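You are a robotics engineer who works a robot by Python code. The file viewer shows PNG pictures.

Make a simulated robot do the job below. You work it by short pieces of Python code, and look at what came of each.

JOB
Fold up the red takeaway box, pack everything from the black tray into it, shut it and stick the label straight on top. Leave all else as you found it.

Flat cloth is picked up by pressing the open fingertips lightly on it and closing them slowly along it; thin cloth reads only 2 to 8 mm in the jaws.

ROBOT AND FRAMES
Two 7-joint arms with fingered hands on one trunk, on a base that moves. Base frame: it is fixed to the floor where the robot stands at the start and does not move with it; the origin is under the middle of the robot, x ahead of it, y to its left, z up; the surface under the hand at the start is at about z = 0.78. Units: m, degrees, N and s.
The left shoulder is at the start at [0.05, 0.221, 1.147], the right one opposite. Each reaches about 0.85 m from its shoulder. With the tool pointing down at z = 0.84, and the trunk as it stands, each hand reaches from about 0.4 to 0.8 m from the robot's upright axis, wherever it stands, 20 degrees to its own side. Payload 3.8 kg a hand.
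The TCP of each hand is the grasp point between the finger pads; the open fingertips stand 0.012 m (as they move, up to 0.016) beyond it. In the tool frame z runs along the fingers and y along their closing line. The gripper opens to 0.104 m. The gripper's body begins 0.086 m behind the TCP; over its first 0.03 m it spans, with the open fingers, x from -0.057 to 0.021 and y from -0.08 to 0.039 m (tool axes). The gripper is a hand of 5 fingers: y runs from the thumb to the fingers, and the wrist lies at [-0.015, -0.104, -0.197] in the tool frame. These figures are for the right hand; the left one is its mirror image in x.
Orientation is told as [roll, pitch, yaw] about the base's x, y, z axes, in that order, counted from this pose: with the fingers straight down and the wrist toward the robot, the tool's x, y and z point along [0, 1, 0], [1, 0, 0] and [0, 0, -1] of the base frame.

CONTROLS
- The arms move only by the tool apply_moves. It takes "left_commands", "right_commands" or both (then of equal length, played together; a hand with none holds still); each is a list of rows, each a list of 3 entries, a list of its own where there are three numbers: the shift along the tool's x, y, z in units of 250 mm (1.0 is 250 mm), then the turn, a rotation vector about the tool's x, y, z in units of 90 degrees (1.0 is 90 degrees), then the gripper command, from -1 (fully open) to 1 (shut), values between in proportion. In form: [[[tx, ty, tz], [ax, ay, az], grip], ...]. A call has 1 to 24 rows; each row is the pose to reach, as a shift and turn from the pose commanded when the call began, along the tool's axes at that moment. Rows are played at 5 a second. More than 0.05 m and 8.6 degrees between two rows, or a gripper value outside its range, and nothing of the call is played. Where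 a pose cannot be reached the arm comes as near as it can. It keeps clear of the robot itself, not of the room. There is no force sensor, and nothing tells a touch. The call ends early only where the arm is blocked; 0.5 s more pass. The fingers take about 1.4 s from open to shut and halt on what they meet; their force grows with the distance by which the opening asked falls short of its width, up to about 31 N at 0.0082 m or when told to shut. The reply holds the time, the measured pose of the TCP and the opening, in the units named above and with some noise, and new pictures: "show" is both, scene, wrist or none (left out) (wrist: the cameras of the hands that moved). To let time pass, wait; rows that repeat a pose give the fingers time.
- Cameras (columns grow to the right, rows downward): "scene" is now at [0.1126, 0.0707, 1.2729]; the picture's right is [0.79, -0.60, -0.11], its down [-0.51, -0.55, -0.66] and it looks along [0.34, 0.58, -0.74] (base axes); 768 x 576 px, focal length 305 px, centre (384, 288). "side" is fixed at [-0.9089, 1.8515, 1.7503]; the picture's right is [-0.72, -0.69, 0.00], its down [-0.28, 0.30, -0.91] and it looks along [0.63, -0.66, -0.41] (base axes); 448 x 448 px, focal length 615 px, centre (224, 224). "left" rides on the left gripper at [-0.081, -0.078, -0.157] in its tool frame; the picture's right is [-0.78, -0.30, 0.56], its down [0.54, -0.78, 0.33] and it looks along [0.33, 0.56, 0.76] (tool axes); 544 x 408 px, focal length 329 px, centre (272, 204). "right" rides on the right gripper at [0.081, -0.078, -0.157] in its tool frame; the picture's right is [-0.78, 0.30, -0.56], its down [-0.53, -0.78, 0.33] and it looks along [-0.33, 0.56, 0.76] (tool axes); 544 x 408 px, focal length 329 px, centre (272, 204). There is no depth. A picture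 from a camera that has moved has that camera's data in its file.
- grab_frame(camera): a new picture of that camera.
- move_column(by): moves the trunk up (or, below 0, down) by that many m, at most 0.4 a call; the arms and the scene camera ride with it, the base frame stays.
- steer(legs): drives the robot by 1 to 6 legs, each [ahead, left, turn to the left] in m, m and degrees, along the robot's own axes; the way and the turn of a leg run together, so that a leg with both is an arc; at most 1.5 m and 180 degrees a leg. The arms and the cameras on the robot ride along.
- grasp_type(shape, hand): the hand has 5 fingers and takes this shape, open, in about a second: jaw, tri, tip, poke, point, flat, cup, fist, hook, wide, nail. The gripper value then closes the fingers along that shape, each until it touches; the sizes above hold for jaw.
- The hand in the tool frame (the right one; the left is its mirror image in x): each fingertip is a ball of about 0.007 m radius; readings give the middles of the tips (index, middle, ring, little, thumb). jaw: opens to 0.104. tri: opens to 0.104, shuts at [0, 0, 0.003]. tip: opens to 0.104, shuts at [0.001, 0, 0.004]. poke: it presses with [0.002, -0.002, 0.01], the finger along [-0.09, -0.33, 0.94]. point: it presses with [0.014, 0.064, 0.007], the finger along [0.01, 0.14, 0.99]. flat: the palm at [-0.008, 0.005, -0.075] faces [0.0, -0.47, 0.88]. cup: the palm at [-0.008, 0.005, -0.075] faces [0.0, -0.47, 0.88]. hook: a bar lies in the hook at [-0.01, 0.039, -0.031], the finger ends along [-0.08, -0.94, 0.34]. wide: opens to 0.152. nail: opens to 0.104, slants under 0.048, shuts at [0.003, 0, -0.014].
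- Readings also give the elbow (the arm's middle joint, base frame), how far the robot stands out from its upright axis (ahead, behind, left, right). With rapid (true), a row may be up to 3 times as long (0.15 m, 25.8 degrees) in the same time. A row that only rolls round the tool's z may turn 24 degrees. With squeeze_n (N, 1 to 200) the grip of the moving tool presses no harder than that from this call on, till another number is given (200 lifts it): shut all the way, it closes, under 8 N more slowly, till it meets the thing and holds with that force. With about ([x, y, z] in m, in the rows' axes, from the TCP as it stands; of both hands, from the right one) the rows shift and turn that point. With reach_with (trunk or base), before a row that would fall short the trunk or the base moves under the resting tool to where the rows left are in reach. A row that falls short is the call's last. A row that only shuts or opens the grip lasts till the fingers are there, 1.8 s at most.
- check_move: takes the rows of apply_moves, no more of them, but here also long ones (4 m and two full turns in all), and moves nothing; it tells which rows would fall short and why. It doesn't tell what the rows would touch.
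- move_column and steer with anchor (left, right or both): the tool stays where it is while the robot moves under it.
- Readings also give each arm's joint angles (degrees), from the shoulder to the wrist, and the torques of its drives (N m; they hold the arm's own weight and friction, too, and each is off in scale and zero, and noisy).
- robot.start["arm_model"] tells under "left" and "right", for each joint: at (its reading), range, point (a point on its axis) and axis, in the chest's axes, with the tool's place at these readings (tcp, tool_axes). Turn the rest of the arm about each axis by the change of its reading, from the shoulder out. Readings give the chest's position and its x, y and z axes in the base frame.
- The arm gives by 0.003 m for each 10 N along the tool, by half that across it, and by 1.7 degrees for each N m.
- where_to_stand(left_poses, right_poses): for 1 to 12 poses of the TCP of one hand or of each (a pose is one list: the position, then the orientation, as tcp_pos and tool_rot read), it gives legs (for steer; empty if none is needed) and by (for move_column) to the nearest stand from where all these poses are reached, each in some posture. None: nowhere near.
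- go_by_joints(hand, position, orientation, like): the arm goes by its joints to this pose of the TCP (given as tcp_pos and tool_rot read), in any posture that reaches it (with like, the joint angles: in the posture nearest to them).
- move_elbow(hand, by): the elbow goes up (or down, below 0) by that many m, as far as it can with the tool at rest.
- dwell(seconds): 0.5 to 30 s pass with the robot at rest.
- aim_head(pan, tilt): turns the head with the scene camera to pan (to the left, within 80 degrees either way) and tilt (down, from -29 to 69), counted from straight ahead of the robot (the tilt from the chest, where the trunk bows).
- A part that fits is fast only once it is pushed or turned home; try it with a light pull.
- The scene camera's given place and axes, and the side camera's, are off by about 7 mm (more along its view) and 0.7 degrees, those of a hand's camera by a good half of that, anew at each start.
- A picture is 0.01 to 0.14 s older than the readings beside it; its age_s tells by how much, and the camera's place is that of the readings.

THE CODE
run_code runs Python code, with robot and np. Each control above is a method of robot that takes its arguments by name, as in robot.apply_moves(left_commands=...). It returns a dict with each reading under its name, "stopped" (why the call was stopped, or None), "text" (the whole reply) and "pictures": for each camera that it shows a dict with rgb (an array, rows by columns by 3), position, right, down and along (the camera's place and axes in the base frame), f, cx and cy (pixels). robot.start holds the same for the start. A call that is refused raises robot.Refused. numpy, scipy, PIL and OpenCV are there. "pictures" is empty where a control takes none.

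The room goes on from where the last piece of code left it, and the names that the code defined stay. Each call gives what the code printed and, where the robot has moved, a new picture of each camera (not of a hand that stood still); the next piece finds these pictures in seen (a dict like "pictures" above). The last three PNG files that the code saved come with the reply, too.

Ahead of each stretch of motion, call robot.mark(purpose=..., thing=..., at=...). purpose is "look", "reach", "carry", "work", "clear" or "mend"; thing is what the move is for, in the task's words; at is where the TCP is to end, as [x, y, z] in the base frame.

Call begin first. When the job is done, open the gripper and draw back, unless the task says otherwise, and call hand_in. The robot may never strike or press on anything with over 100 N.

Request:
begin()

```text
The code runs in /workdir/runs/start0.
time: 0.0
left_tcp_pos: [0.3848, 0.4549, 0.9696]
left_tool_rot: [-0.1, 0.0, 0.0]
left_finger_gap: 0.1036
left_shape: jaw
left_fingertips: [[-0.0063, 0.0577, 0.0024], [0.0107, 0.0591, 0.0042], [0.0283, 0.0599, -0.0001], [0.0432, 0.0573, -0.0187], [0.0001, -0.0585, 0.0018]]
left_joint angles: [-8.0, 47.4, 46.8, 125.1, 62.5, -92.9, 1.1]
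left_joint torques: [4.21, 9.94, 4.82, 3.36, 0.05, 0.76, -0.07]
left_elbow: [0.0216, 0.4514, 0.966]
right_tcp_pos: [0.4814, 0.087, 0.9928]
right_tool_rot: [0.0, -0.1, 0.0]
right_finger_gap: 0.1035
right_shape: jaw
right_fingertips: [[0.0062, 0.0575, 0.0029], [-0.0108, 0.0587, 0.0038], [-0.0279, 0.0589, -0.0008], [-0.0436, 0.0565, -0.0194], [-0.0001, -0.0586, 0.0016]]
right_joint angles: [85.7, 9.3, -71.5, 101.1, -137.5, 103.5, -102.5]
right_joint torques: [12.11, -0.85, 7.29, 3.08, -0.69, -0.02, -0.17]
right_elbow: [0.3388, -0.2421, 1.0927]
trunk travel left (down, up): [-0.225, 0.231]
robot x, y, heading: [-0.0018, -0.001, 0.1]
stands out: [0.557, 0.316, 0.518, 0.301]
chest position: [0.0105, 0.0003, 1.1519]
chest axes: [[0.99, 0.0, -0.141], [0.0, 1.0, -0.0001], [0.141, 0.0001, 0.99]]
head pan, tilt: [52.8, 43.4]
at 0 s; pictures: scene, right, left, side
```

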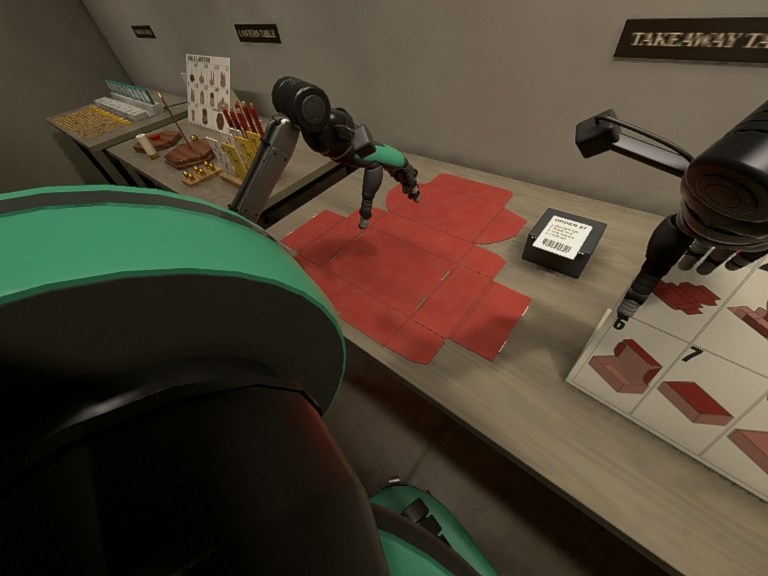

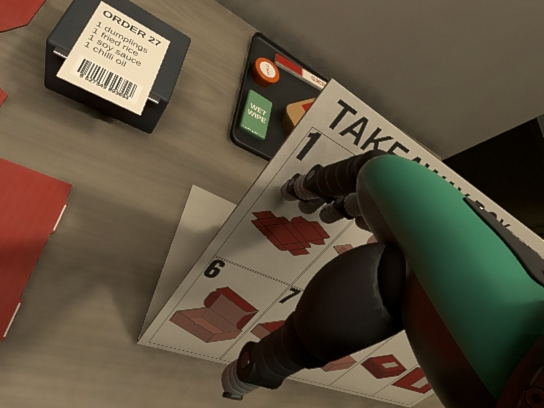

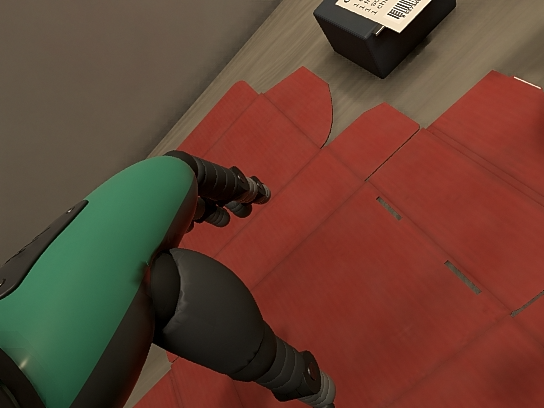

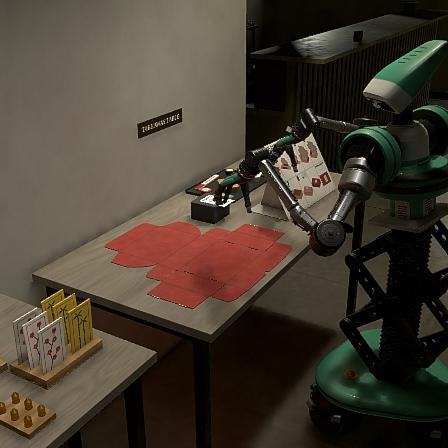

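```python
import numpy as np, cv2, json
from PIL import Image
print(robot.start.keys())
for k,v in robot.start['pictures'].items():
    print(k, {a:(b if a!='rgb' else b.shape) for a,b in v.items()})
print(robot.start['arm_model'])
print(robot.start['text'])
def save(p,name,scale=2,crop=None):
    im=p['rgb'] if isinstance(p,dict) else p
    if crop is not None:
        x0,y0,x1,y1=crop; im=im[y0:y1,x0:x1]
    im=cv2.resize(im,None,fx=scale,fy=scale,interpolation=cv2.INTER_CUBIC)
    Image.fromarray(im).save(name)
P=robot.start['pictures']
save(P['scene'],'a.png',3,(260,140,768,480))
save(P['right'],'b.png',2.5)
save(P['side'],'c.png',4,(80,100,380,340))
print([m for m in dir(robot) if not m.startswith('_')])
```

```text
dict_keys(['stopped', 'text', 'time', 'left_tcp_pos', 'left_tool_rot', 'left_finger_gap', 'left_shape', 'left_fingertips', 'left_joint angles', 'left_joint torques', 'left_elbow', 'right_tcp_pos', 'right_tool_rot', 'right_finger_gap', 'right_shape', 'right_fingertips', 'right_joint angles', 'right_joint torques', 'right_elbow', 'trunk travel left (down, up)', 'robot x, y, heading', 'stands out', 'chest position', 'chest axes', 'head pan, tilt', 'pictures', 'arm_model'])
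scene {'position': array([0.1126, 0.0707, 1.2729]), 'right': array([ 0.7887, -0.6044, -0.1123]), 'down': array([-0.5135, -0.5473, -0.6609]), 'along': array([ 0.338 ,  0.5789, -0.742 ]), 'f': 304.8, 'cx': 384.0, 'cy': 288.0, 'age_s': 0.05, 'rgb': (576, 768, 3)}
right {'position': array([0.401 , 0.1687, 1.1508]), 'right': array([ 0.2961, -0.7761,  0.5567]), 'down': array([-0.7773, -0.5345, -0.3318]), 'along': array([ 0.555 , -0.3345, -0.7616]), 'f': 329.0, 'cx': 272.0, 'cy': 204.0, 'age_s': 0.03, 'rgb': (408, 544, 3)}
left {'position': array([0.3058, 0.3758, 1.1266]), 'right': array([-0.2949, -0.7769, -0.5562]), 'down': array([-0.7775,  0.5335, -0.333 ]), 'along': array([ 0.5555,  0.3343, -0.7613]), 'f': 329.0, 'cx': 272.0, 'cy': 204.0, 'age_s': 0.03, 'rgb': (408, 544, 3)}
side {'position': array([-0.9089,  1.8515,  1.7503]), 'right': array([-0.7216, -0.6923,  0.    ]), 'down': array([-0.2843,  0.2963, -0.9118]), 'along': array([ 0.6313, -0.6579, -0.4107]), 'f': 615.4, 'cx': 224.0, 'cy': 224.0, 'age_s': 0.025, 'rgb': (448, 448, 3)}
{'left': {'at': [-7.98, 47.4, 46.85, 125.13, 62.53, -92.91, 1.12], 'range': [[-66.0, 170.0], [-23.0, 147.0], [-147.0, 147.0], [2.0, 144.0], [-164.0, 164.0], [-115.0, 115.0], [-172.0, 172.0]], 'point': [[0.0397, 0.1519, 0.0003], [0.0397, 0.2209, 0.0003], [0.0315, 0.2854, -0.0585], [0.0346, 0.4505, -0.1825], [0.1153, 0.4747, -0.1133], [0.2644, 0.4702, 0.0525], [0.3034, 0.4702, 0.0136]], 'axis': [[0.0, -1.0, -0.0001], [0.9904, 0.0, -0.1386], [0.0938, -0.7362, 0.6702], [0.6528, -0.4628, -0.5998], [-0.6688, 0.0199, -0.7432], [-0.0147, -0.9998, -0.0135], [-0.7084, 0.0008, 0.7058]], 'slides': [False, False, False, False, False, False, False], 'tcp': [0.3956, 0.4551, -0.1281], 'tool_axes': [[0.0008, 1.0, -0.0003], [0.99, -0.0008, 0.141], [0.141, -0.0005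, -0.99]]}, 'right': {'at': [85.74, 9.33, -71.46, 101.14, -137.49, 103.51, -102.51], 'range': [[-66.0, 170.0], [-23.0, 147.0], [-147.0, 147.0], [2.0, 144.0], [-164.0, 164.0], [-115.0, 115.0], [-172.0, 172.0]], 'point': [[0.0397, -0.1522, 0.0002], [0.0397, -0.2213, 0.0002], [0.1259, -0.2355, -0.0062], [0.3323, -0.2409, -0.0121], [0.3602, -0.1407, 0.0205], [0.3565, 0.071, 0.0905], [0.3954, 0.071, 0.0517]], 'axis': [[0.0, -1.0, -0.0001], [-0.0741, 0.0001, -0.9973], [0.9841, -0.1622, -0.0731], [0.0188, -0.3138, 0.9493], [-0.0165, 0.9492, 0.3141], [-0.6894, 0.2167, -0.6912], [0.7081, 0.0, -0.7061]], 'slides': [False, False, False, False, False, False, False], 'tcp': [0.4876, 0.086, -0.0901], 'tool_axes': [[0.0001, 1.0, 0.0001], [0.9901, -0.0001, 0.1405], [0.1405, 0.0, -0.9901]]}}
time: 0.0
left_tcp_pos: [0.3848, 0.4549, 0.9696]
left_tool_rot: [-0.1, 0.0, 0.0]
left_finger_gap: 0.1036
left_shape: jaw
left_fingertips: [[-0.0063, 0.0577, 0.0024], [0.0107, 0.0591, 0.0042], [0.0283, 0.0599, -0.0001], [0.0432, 0.0573, -0.0187], [0.0001, -0.0585, 0.0018]]
left_joint angles: [-8.0, 47.4, 46.8, 125.1, 62.5, -92.9, 1.1]
left_joint torques: [4.21, 9.94, 4.82, 3.36, 0.05, 0.76, -0.07]
left_elbow: [0.0216, 0.4514, 0.966]
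right_tcp_pos: [0.4814, 0.087, 0.9928]
right_tool_rot: [0.0, -0.1, 0.0]
right_finger_gap: 0.1035
right_shape: jaw
right_fingertips: [[0.0062, 0.0575, 0.0029], [-0.0108, 0.0587, 0.0038], [-0.0279, 0.0589, -0.0008], [-0.0436, 0.0565, -0.0194], [-0.0001, -0.0586, 0.0016]]
right_joint angles: [85.7, 9.3, -71.5, 101.1, -137.5, 103.5, -102.5]
right_joint torques: [12.11, -0.85, 7.29, 3.08, -0.69, -0.02, -0.17]
right_elbow: [0.3388, -0.2421, 1.0927]
trunk travel left (down, up): [-0.225, 0.231]
robot x, y, heading: [-0.0018, -0.001, 0.1]
stands out: [0.557, 0.316, 0.518, 0.301]
chest position: [0.0105, 0.0003, 1.1519]
chest axes: [[0.99, 0.0, -0.141], [0.0, 1.0, -0.0001], [0.141, 0.0001, 0.99]]
head pan, tilt: [52.8, 43.4]
['Refused', 'start']
at 0 s; pictures: a.png, b.png, c.png
```

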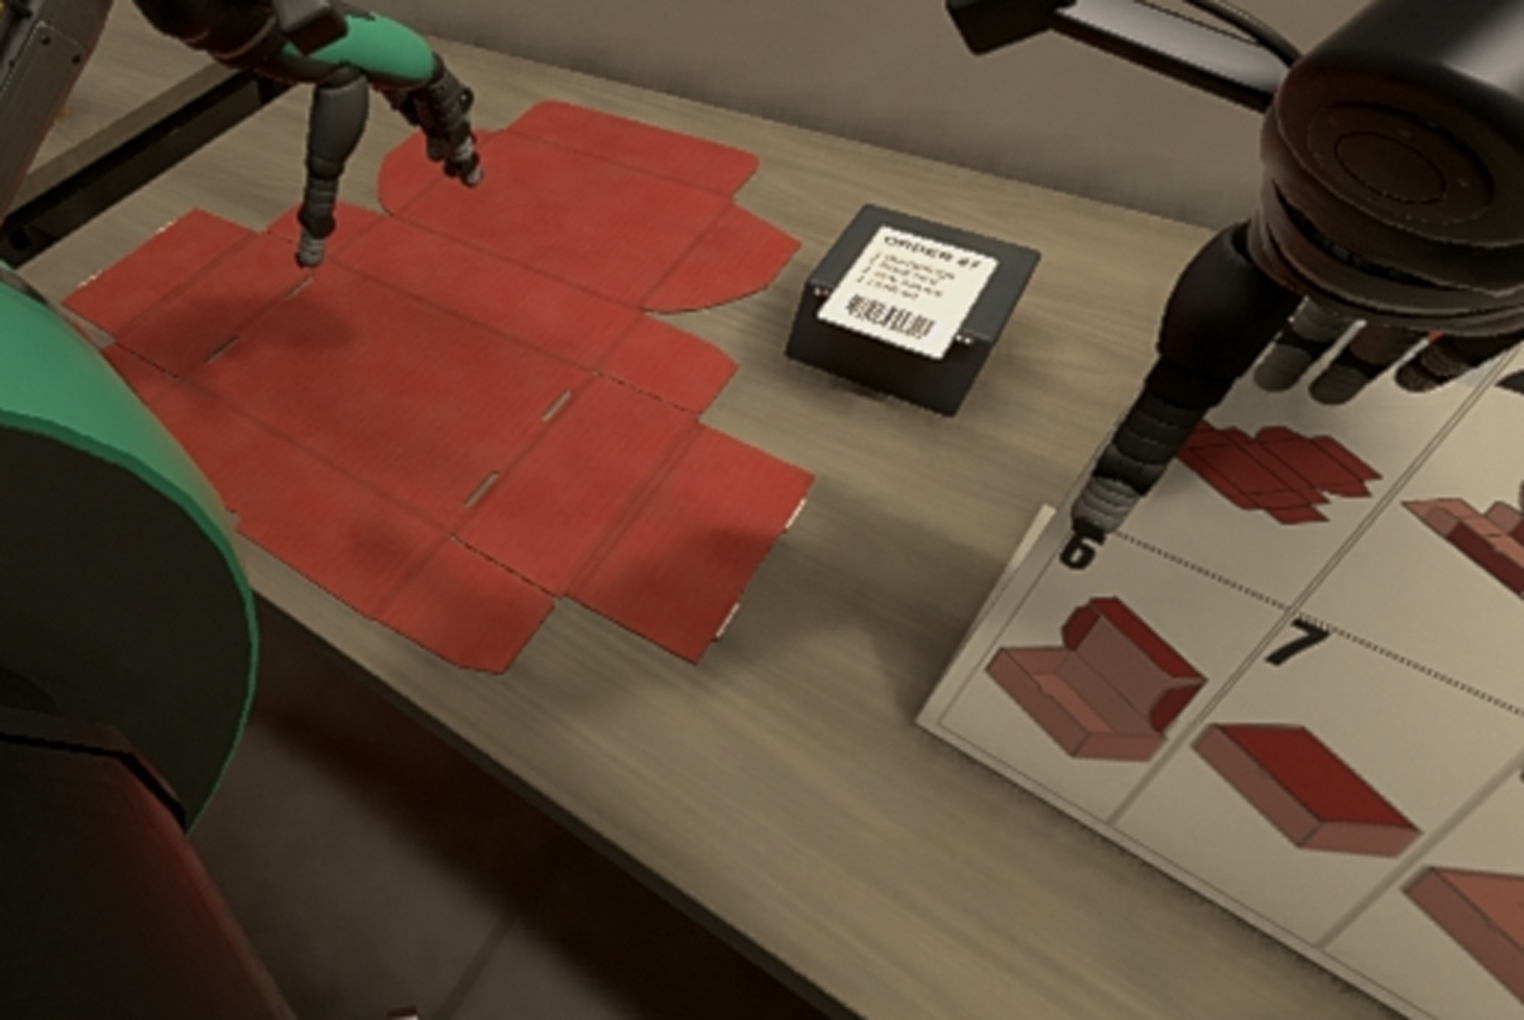

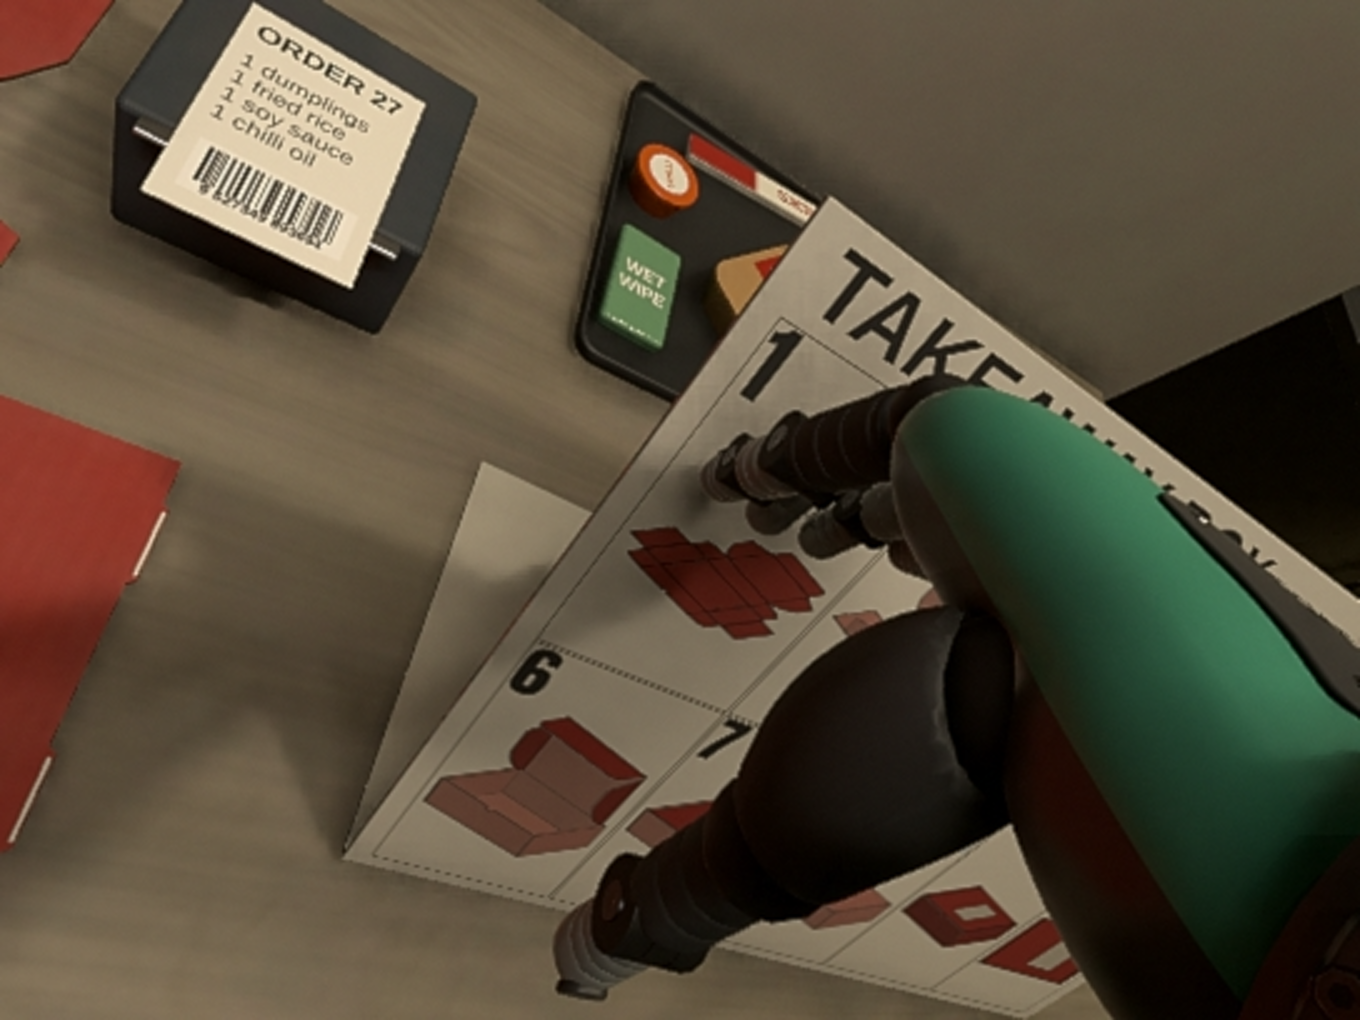

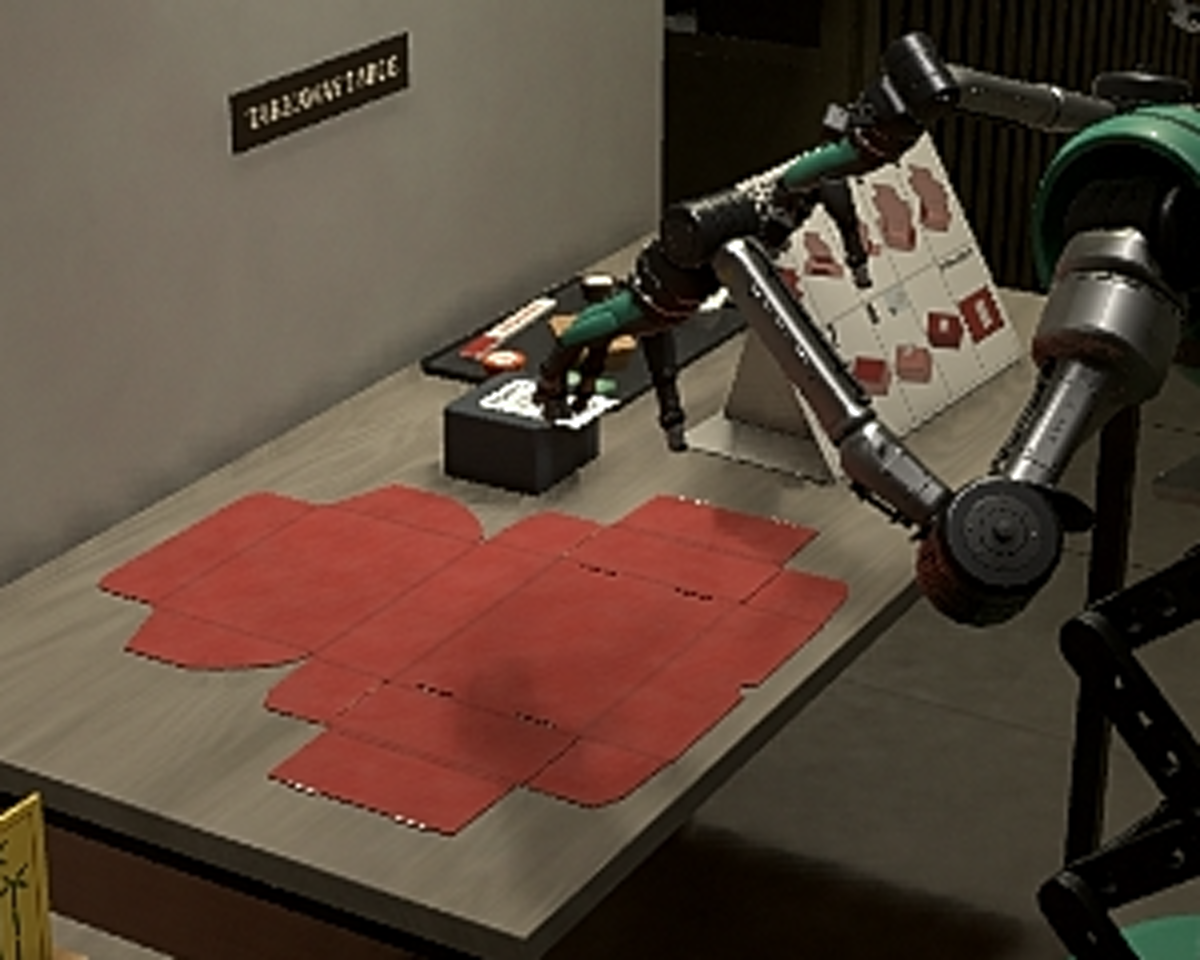

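```python
robot.mark(purpose="look", thing="instruction card", at=[0.4814,0.087,0.9928])
r=robot.aim_head(pan=-5,tilt=35)
print(r['text'])
p=r['pictures']['scene']
save(p,'a.png',2)
CARD=p
```

```text
time: 1.7
left_tcp_pos: [0.3848, 0.4549, 0.9696]
left_tool_rot: [-0.1, 0.0, 0.0]
left_finger_gap: 0.1036
left_shape: jaw
left_fingertips: [[-0.0063, 0.0577, 0.0024], [0.0107, 0.0591, 0.0042], [0.0283, 0.0599, -0.0001], [0.0432, 0.0573, -0.0187], [0.0001, -0.0585, 0.0018]]
left_joint angles: [-8.0, 47.4, 46.9, 125.1, 62.5, -92.9, 1.1]
left_joint torques: [4.12, 9.92, 4.81, 3.35, 0.08, 0.74, -0.08]
left_elbow: [0.0216, 0.4514, 0.966]
right_tcp_pos: [0.4814, 0.087, 0.9928]
right_tool_rot: [0.0, -0.1, 0.0]
right_finger_gap: 0.1035
right_shape: jaw
right_fingertips: [[0.0062, 0.0575, 0.0029], [-0.0108, 0.0587, 0.0038], [-0.0279, 0.0589, -0.0008], [-0.0436, 0.0565, -0.0194], [-0.0001, -0.0586, 0.0016]]
right_joint angles: [85.7, 9.3, -71.5, 101.1, -137.5, 103.5, -102.5]
right_joint torques: [12.06, -0.74, 7.33, 3.12, -0.67, -0.02, -0.18]
right_elbow: [0.3388, -0.2421, 1.0927]
trunk travel left (down, up): [-0.225, 0.231]
robot x, y, heading: [-0.0018, -0.001, 0.1]
stands out: [0.557, 0.316, 0.518, 0.301]
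chest position: [0.0105, 0.0003, 1.1519]
chest axes: [[0.99, 0.0, -0.141], [0.0, 1.0, -0.0001], [0.141, 0.0001, 0.99]]
head pan, tilt: [-4.9, 35.1]
at 2 s; pictures: scene, side, a.png
```

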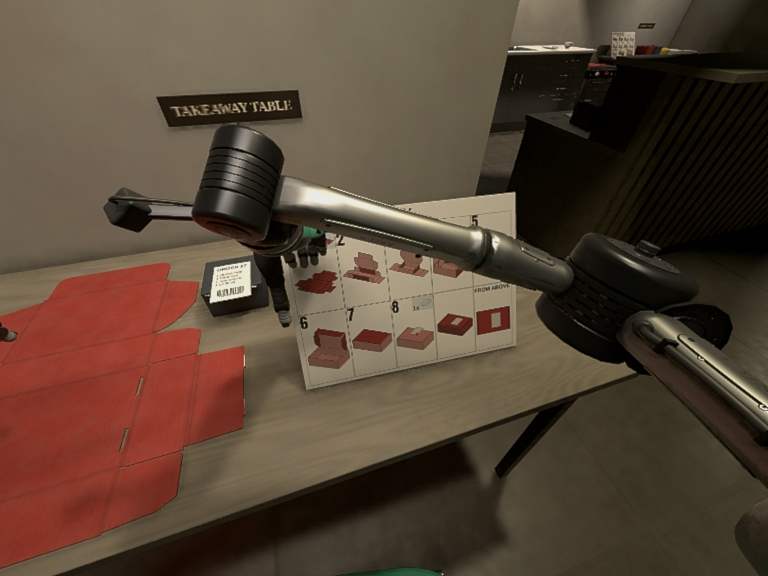

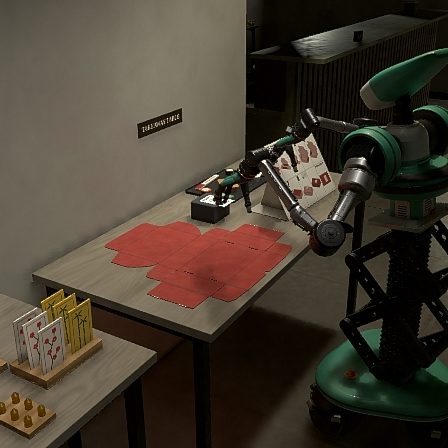

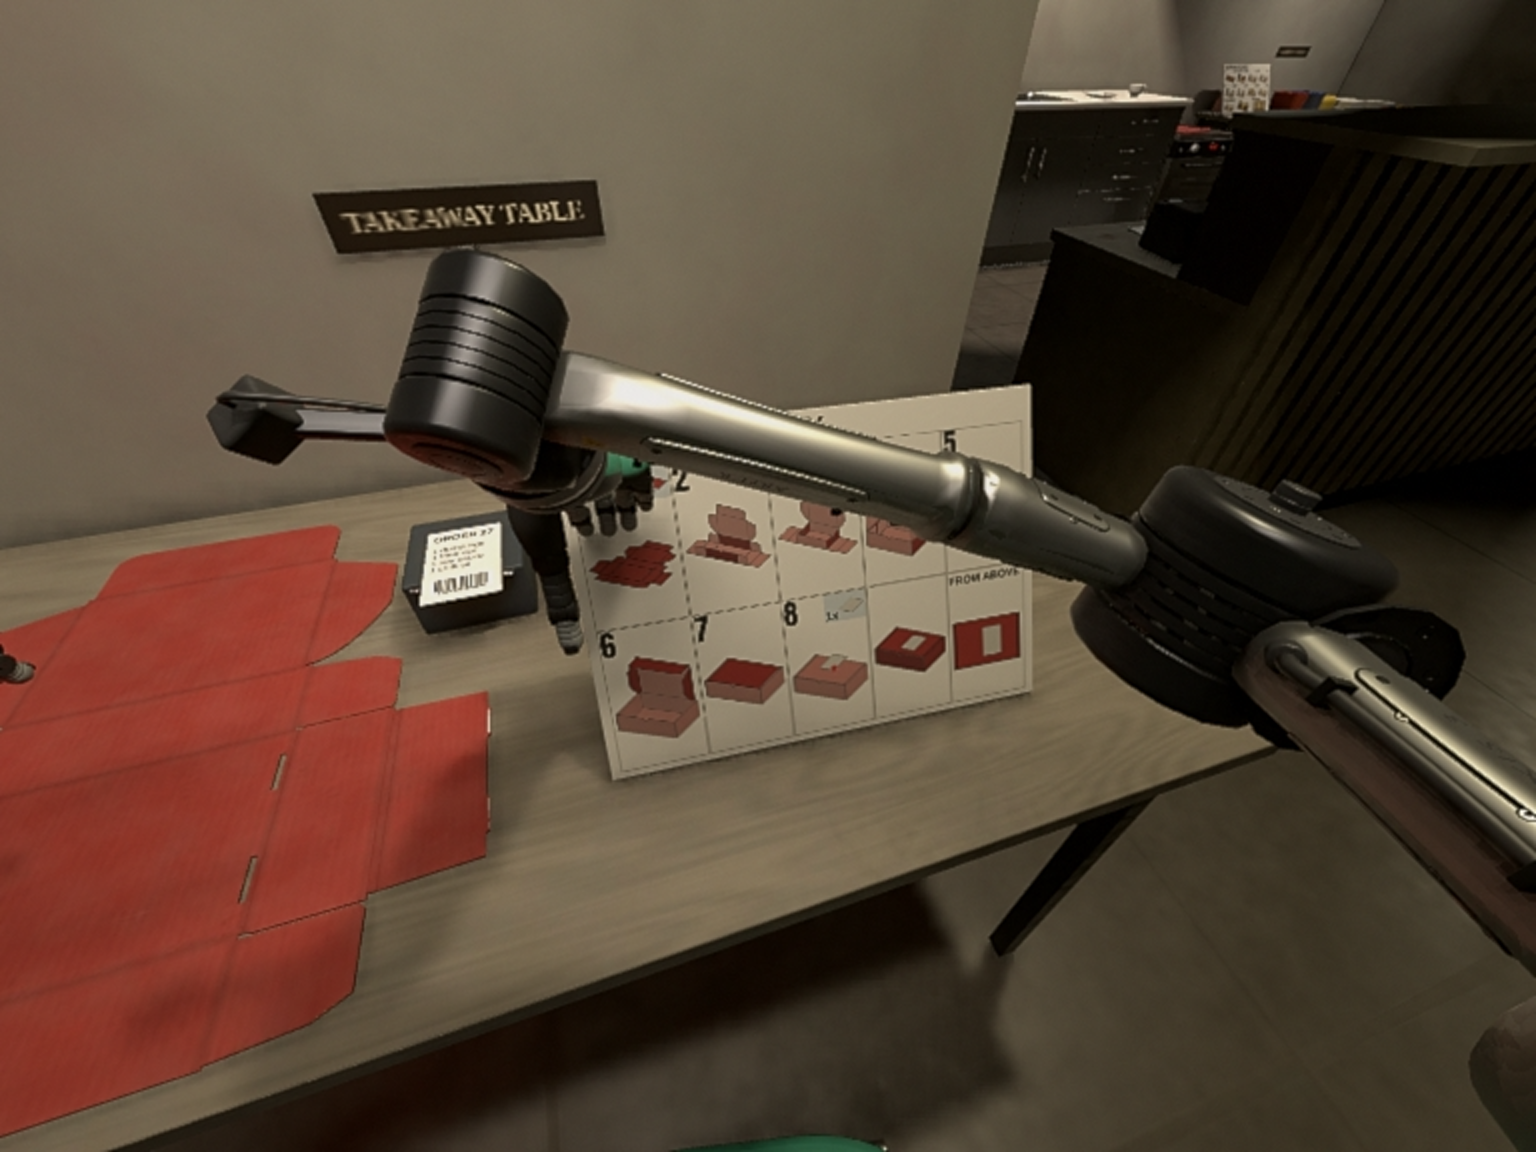

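```python
from scipy.spatial.transform import Rotation as Rot
def ray(p,u,v):
    d=p['along']+p['right']*(u-p['cx'])/p['f']+p['down']*(v-p['cy'])/p['f']
    return d/np.linalg.norm(d)
def onz(p,u,v,z=0.78):
    d=ray(p,u,v); t=(z-p['position'][2])/d[2]; return p['position']+t*d
def proj(p,X):
    X=np.asarray(X,float); d=X-p['position']
    w=d@p['along']
    return np.stack([p['cx']+p['f']*(d@p['right'])/w, p['cy']+p['f']*(d@p['down'])/w],-1)
def tri(obs):
    A=np.zeros((3,3));b=np.zeros(3)
    for p,u,v in obs:
        d=ray(p,u,v);M=np.eye(3)-np.outer(d,d);A+=M;b+=M@p['position']
    X=np.linalg.solve(A,b)
    return X,[np.round(proj(p,X)-[u,v],1) for p,u,v in obs]
def ortho(p,x0,x1,y0,y1,z=0.78,res=0.001,grid=0.05,name=None):
    # picture: up = +x, left = +y
    xs=np.arange(x1,x0,-res); ys=np.arange(y1,y0,-res)
    X,Y=np.meshgrid(xs,ys,indexing='ij')
    W=np.stack([X,Y,np.full_like(X,z)],-1)
    uv=proj(p,W).astype(np.float32)
    w=(W-p['position'])@p['along']; uv[w<0]=-10
    im=cv2.remap(p['rgb'],uv[...,0]-0.5,uv[...,1]-0.5,cv2.INTER_CUBIC)
    im=np.ascontiguousarray(im)
    if grid:
        ov=im.copy()
        for gx in np.arange(np.ceil(x0/grid)*grid,x1,grid):
            r_=int(round((x1-gx)/res)); cv2.line(ov,(0,r_),(im.shape[1],r_),(0,255,255),1)
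            cv2.putText(im,'%.2f'%gx,(2,r_-2),0,0.45,(255,255,0),1);cv2.putText(ov,'%.2f'%gx,(2,r_-2),0,0.45,(255,255,0),1)
        for gy in np.arange(np.ceil(y0/grid)*grid,y1,grid):
            c=int(round((y1-gy)/res)); cv2.line(ov,(c,0),(c,im.shape[0]),(0,255,255),1)
            cv2.putText(im,'%.2f'%gy,(c+2,12),0,0.45,(255,255,0),1);cv2.putText(ov,'%.2f'%gy,(c+2,12),0,0.45,(255,255,0),1)
        im=cv2.addWeighted(im,0.75,ov,0.25,0)
    if name: Image.fromarray(im).save(name)
    return im
ortho(P['scene'],0.1,1.0,-0.3,1.0,name='a.png')
ortho(P['side'],0.1,1.0,-0.3,1.0,name='b.png')
ortho(CARD,0.1,1.0,-0.6,0.7,name='c.png')
```

```text
at 2 s; pictures: a.png, b.png, c.png
```

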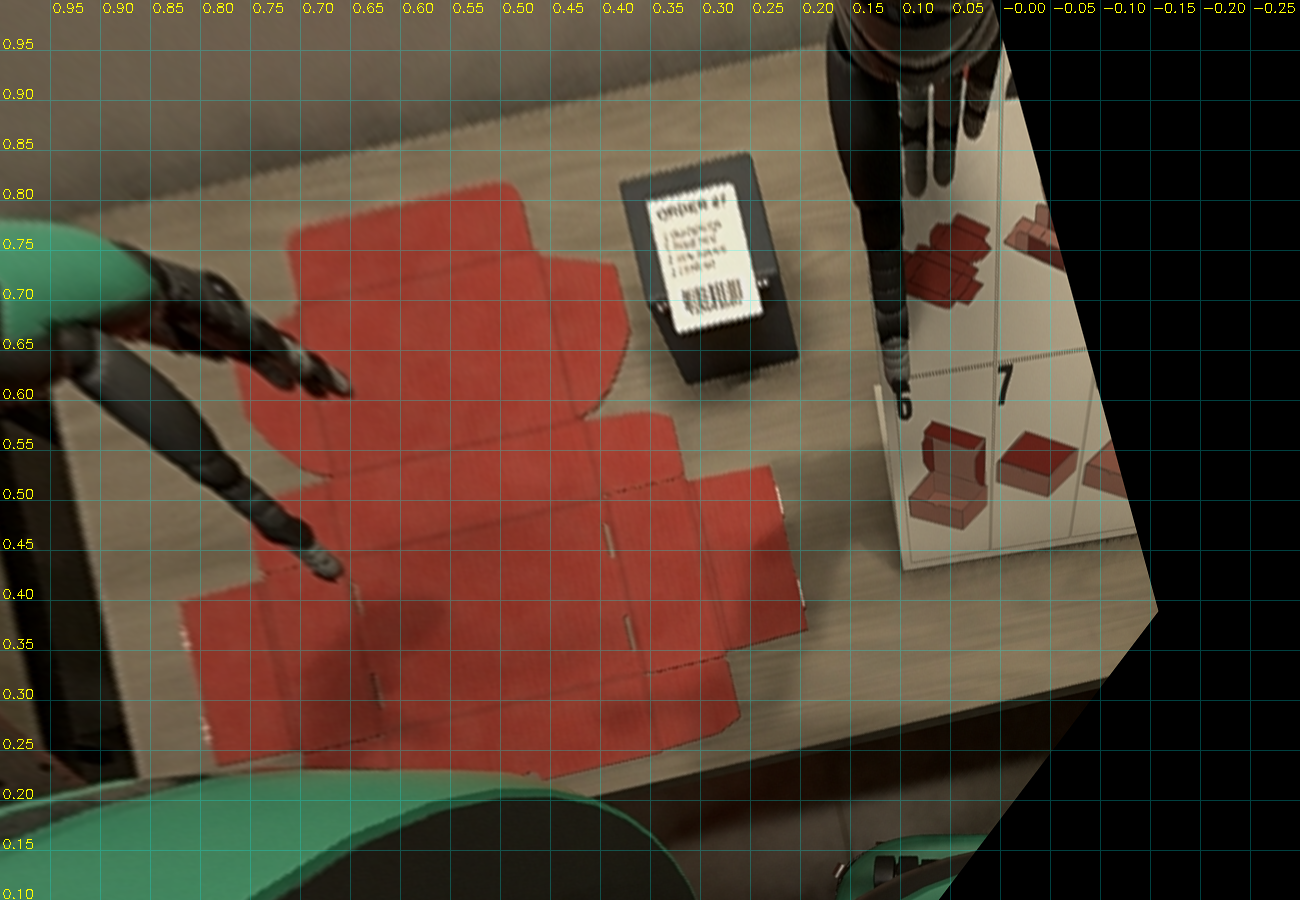

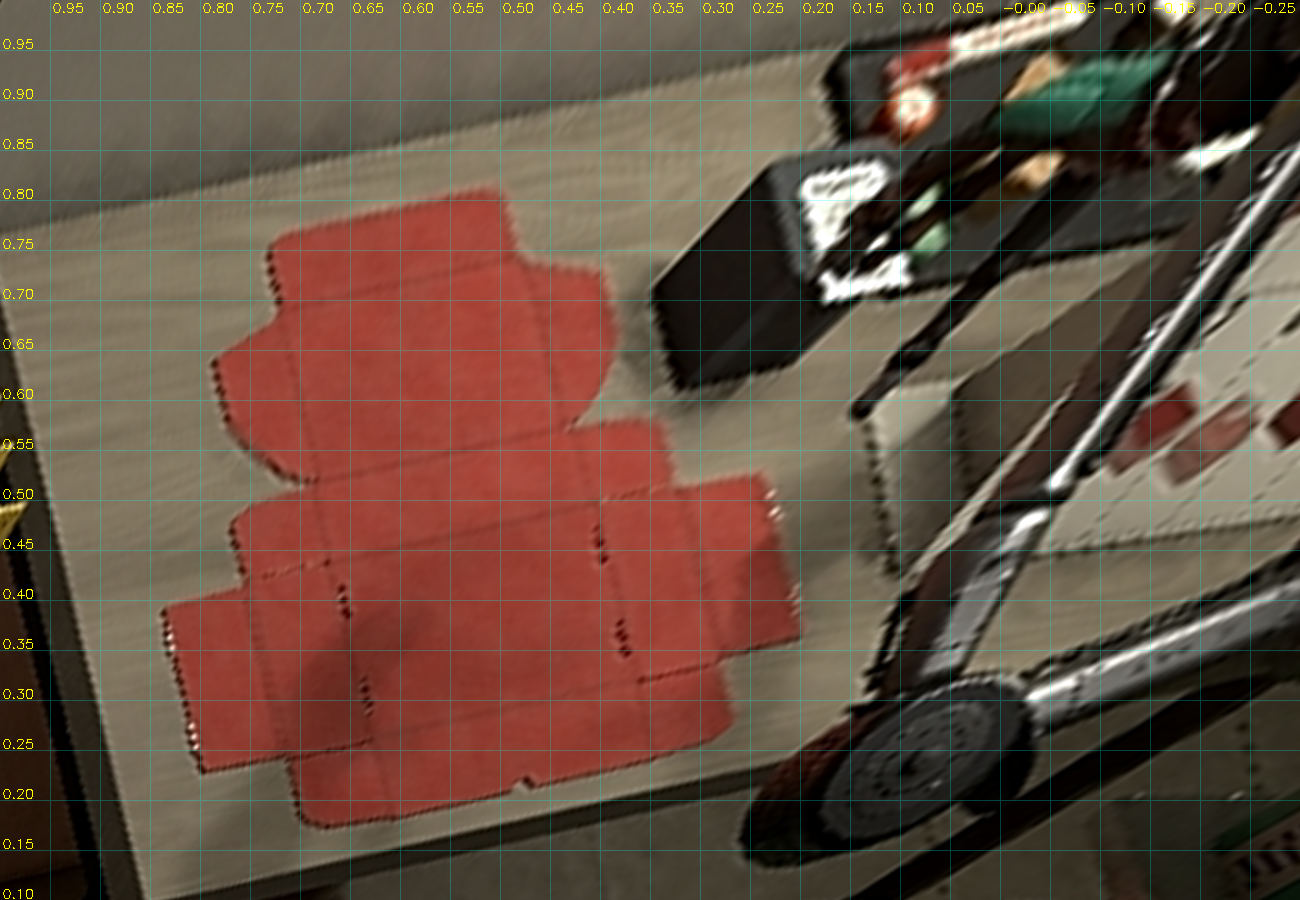

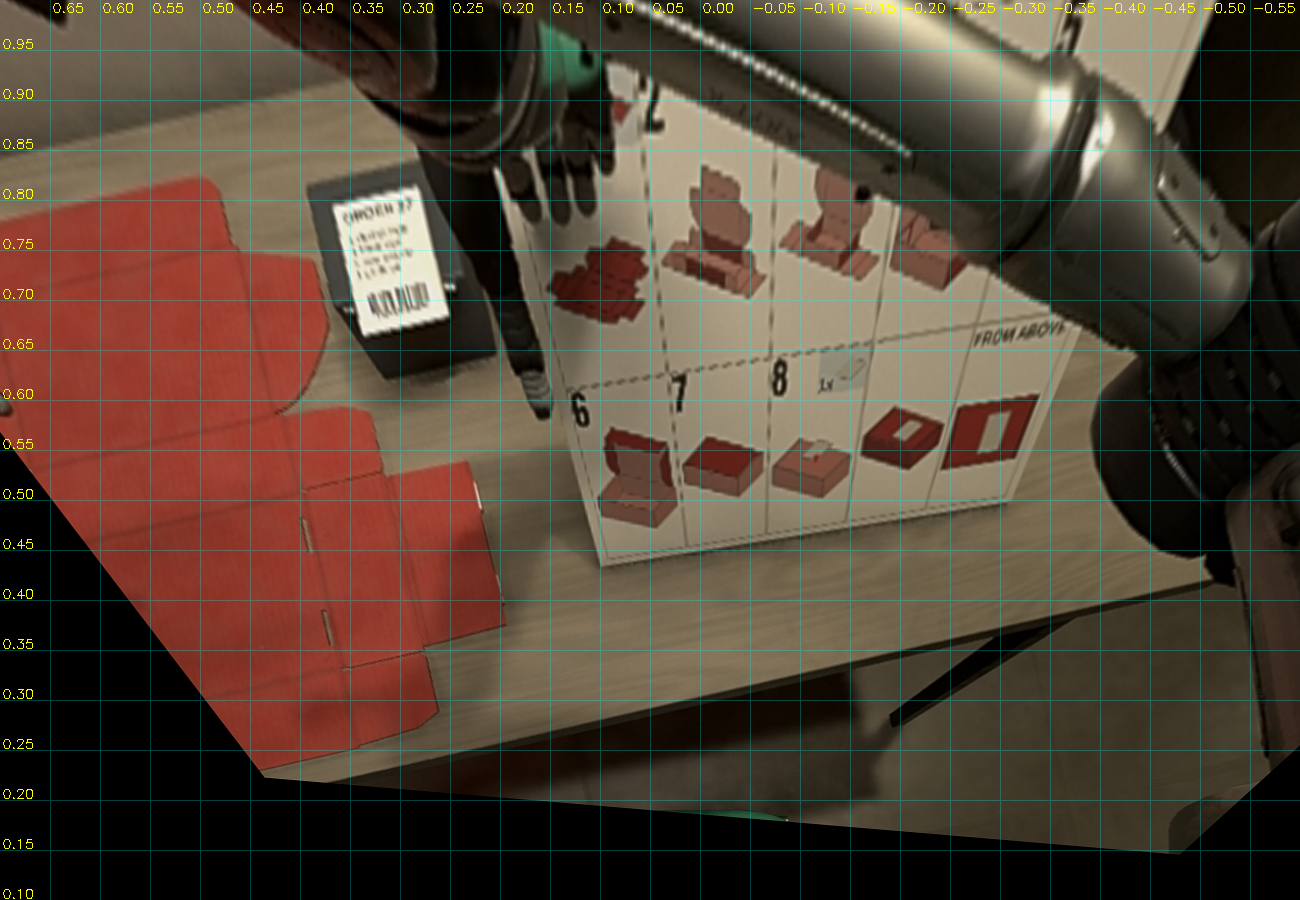

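```python
def grab(cam,n=1):
    ps=[robot.grab_frame(camera=cam) for _ in range(n)]
    ps=[(q['pictures'][cam] if 'pictures' in q else q) for q in ps]
    p=dict(ps[-1]); p['rgb']=np.clip(np.mean([q['rgb'].astype(float) for q in ps],0)+0.5,0,255).astype(np.uint8)
    return p
q=robot.grab_frame(camera='left'); print(q.keys())
L0=grab('left',6); R0=grab('right',6); S0=grab('side',8); C0=grab('scene',6)
save(L0,'a.png',3)
save(C0,'b.png',6,(280,180,530,400))
save(S0,'c.png',6,(170,110,350,260))
print(tri([(C0,515.5,191.5),(S0,310.5,133)]))
print(onz(C0,306,390),onz(C0,516,347))
```

```text
dict_keys(['stopped', 'text', 'taken', 'pictures'])
(array([ 0.62414162, -0.2795009 ,  1.02960375]), [array([-0.8, 10.2]), array([-1.3, -3.7])])
[0.43418929 0.1002713  0.78      ] [ 0.4952423  -0.30824927  0.78      ]
at 2 s; pictures: a.png, b.png, c.png
```

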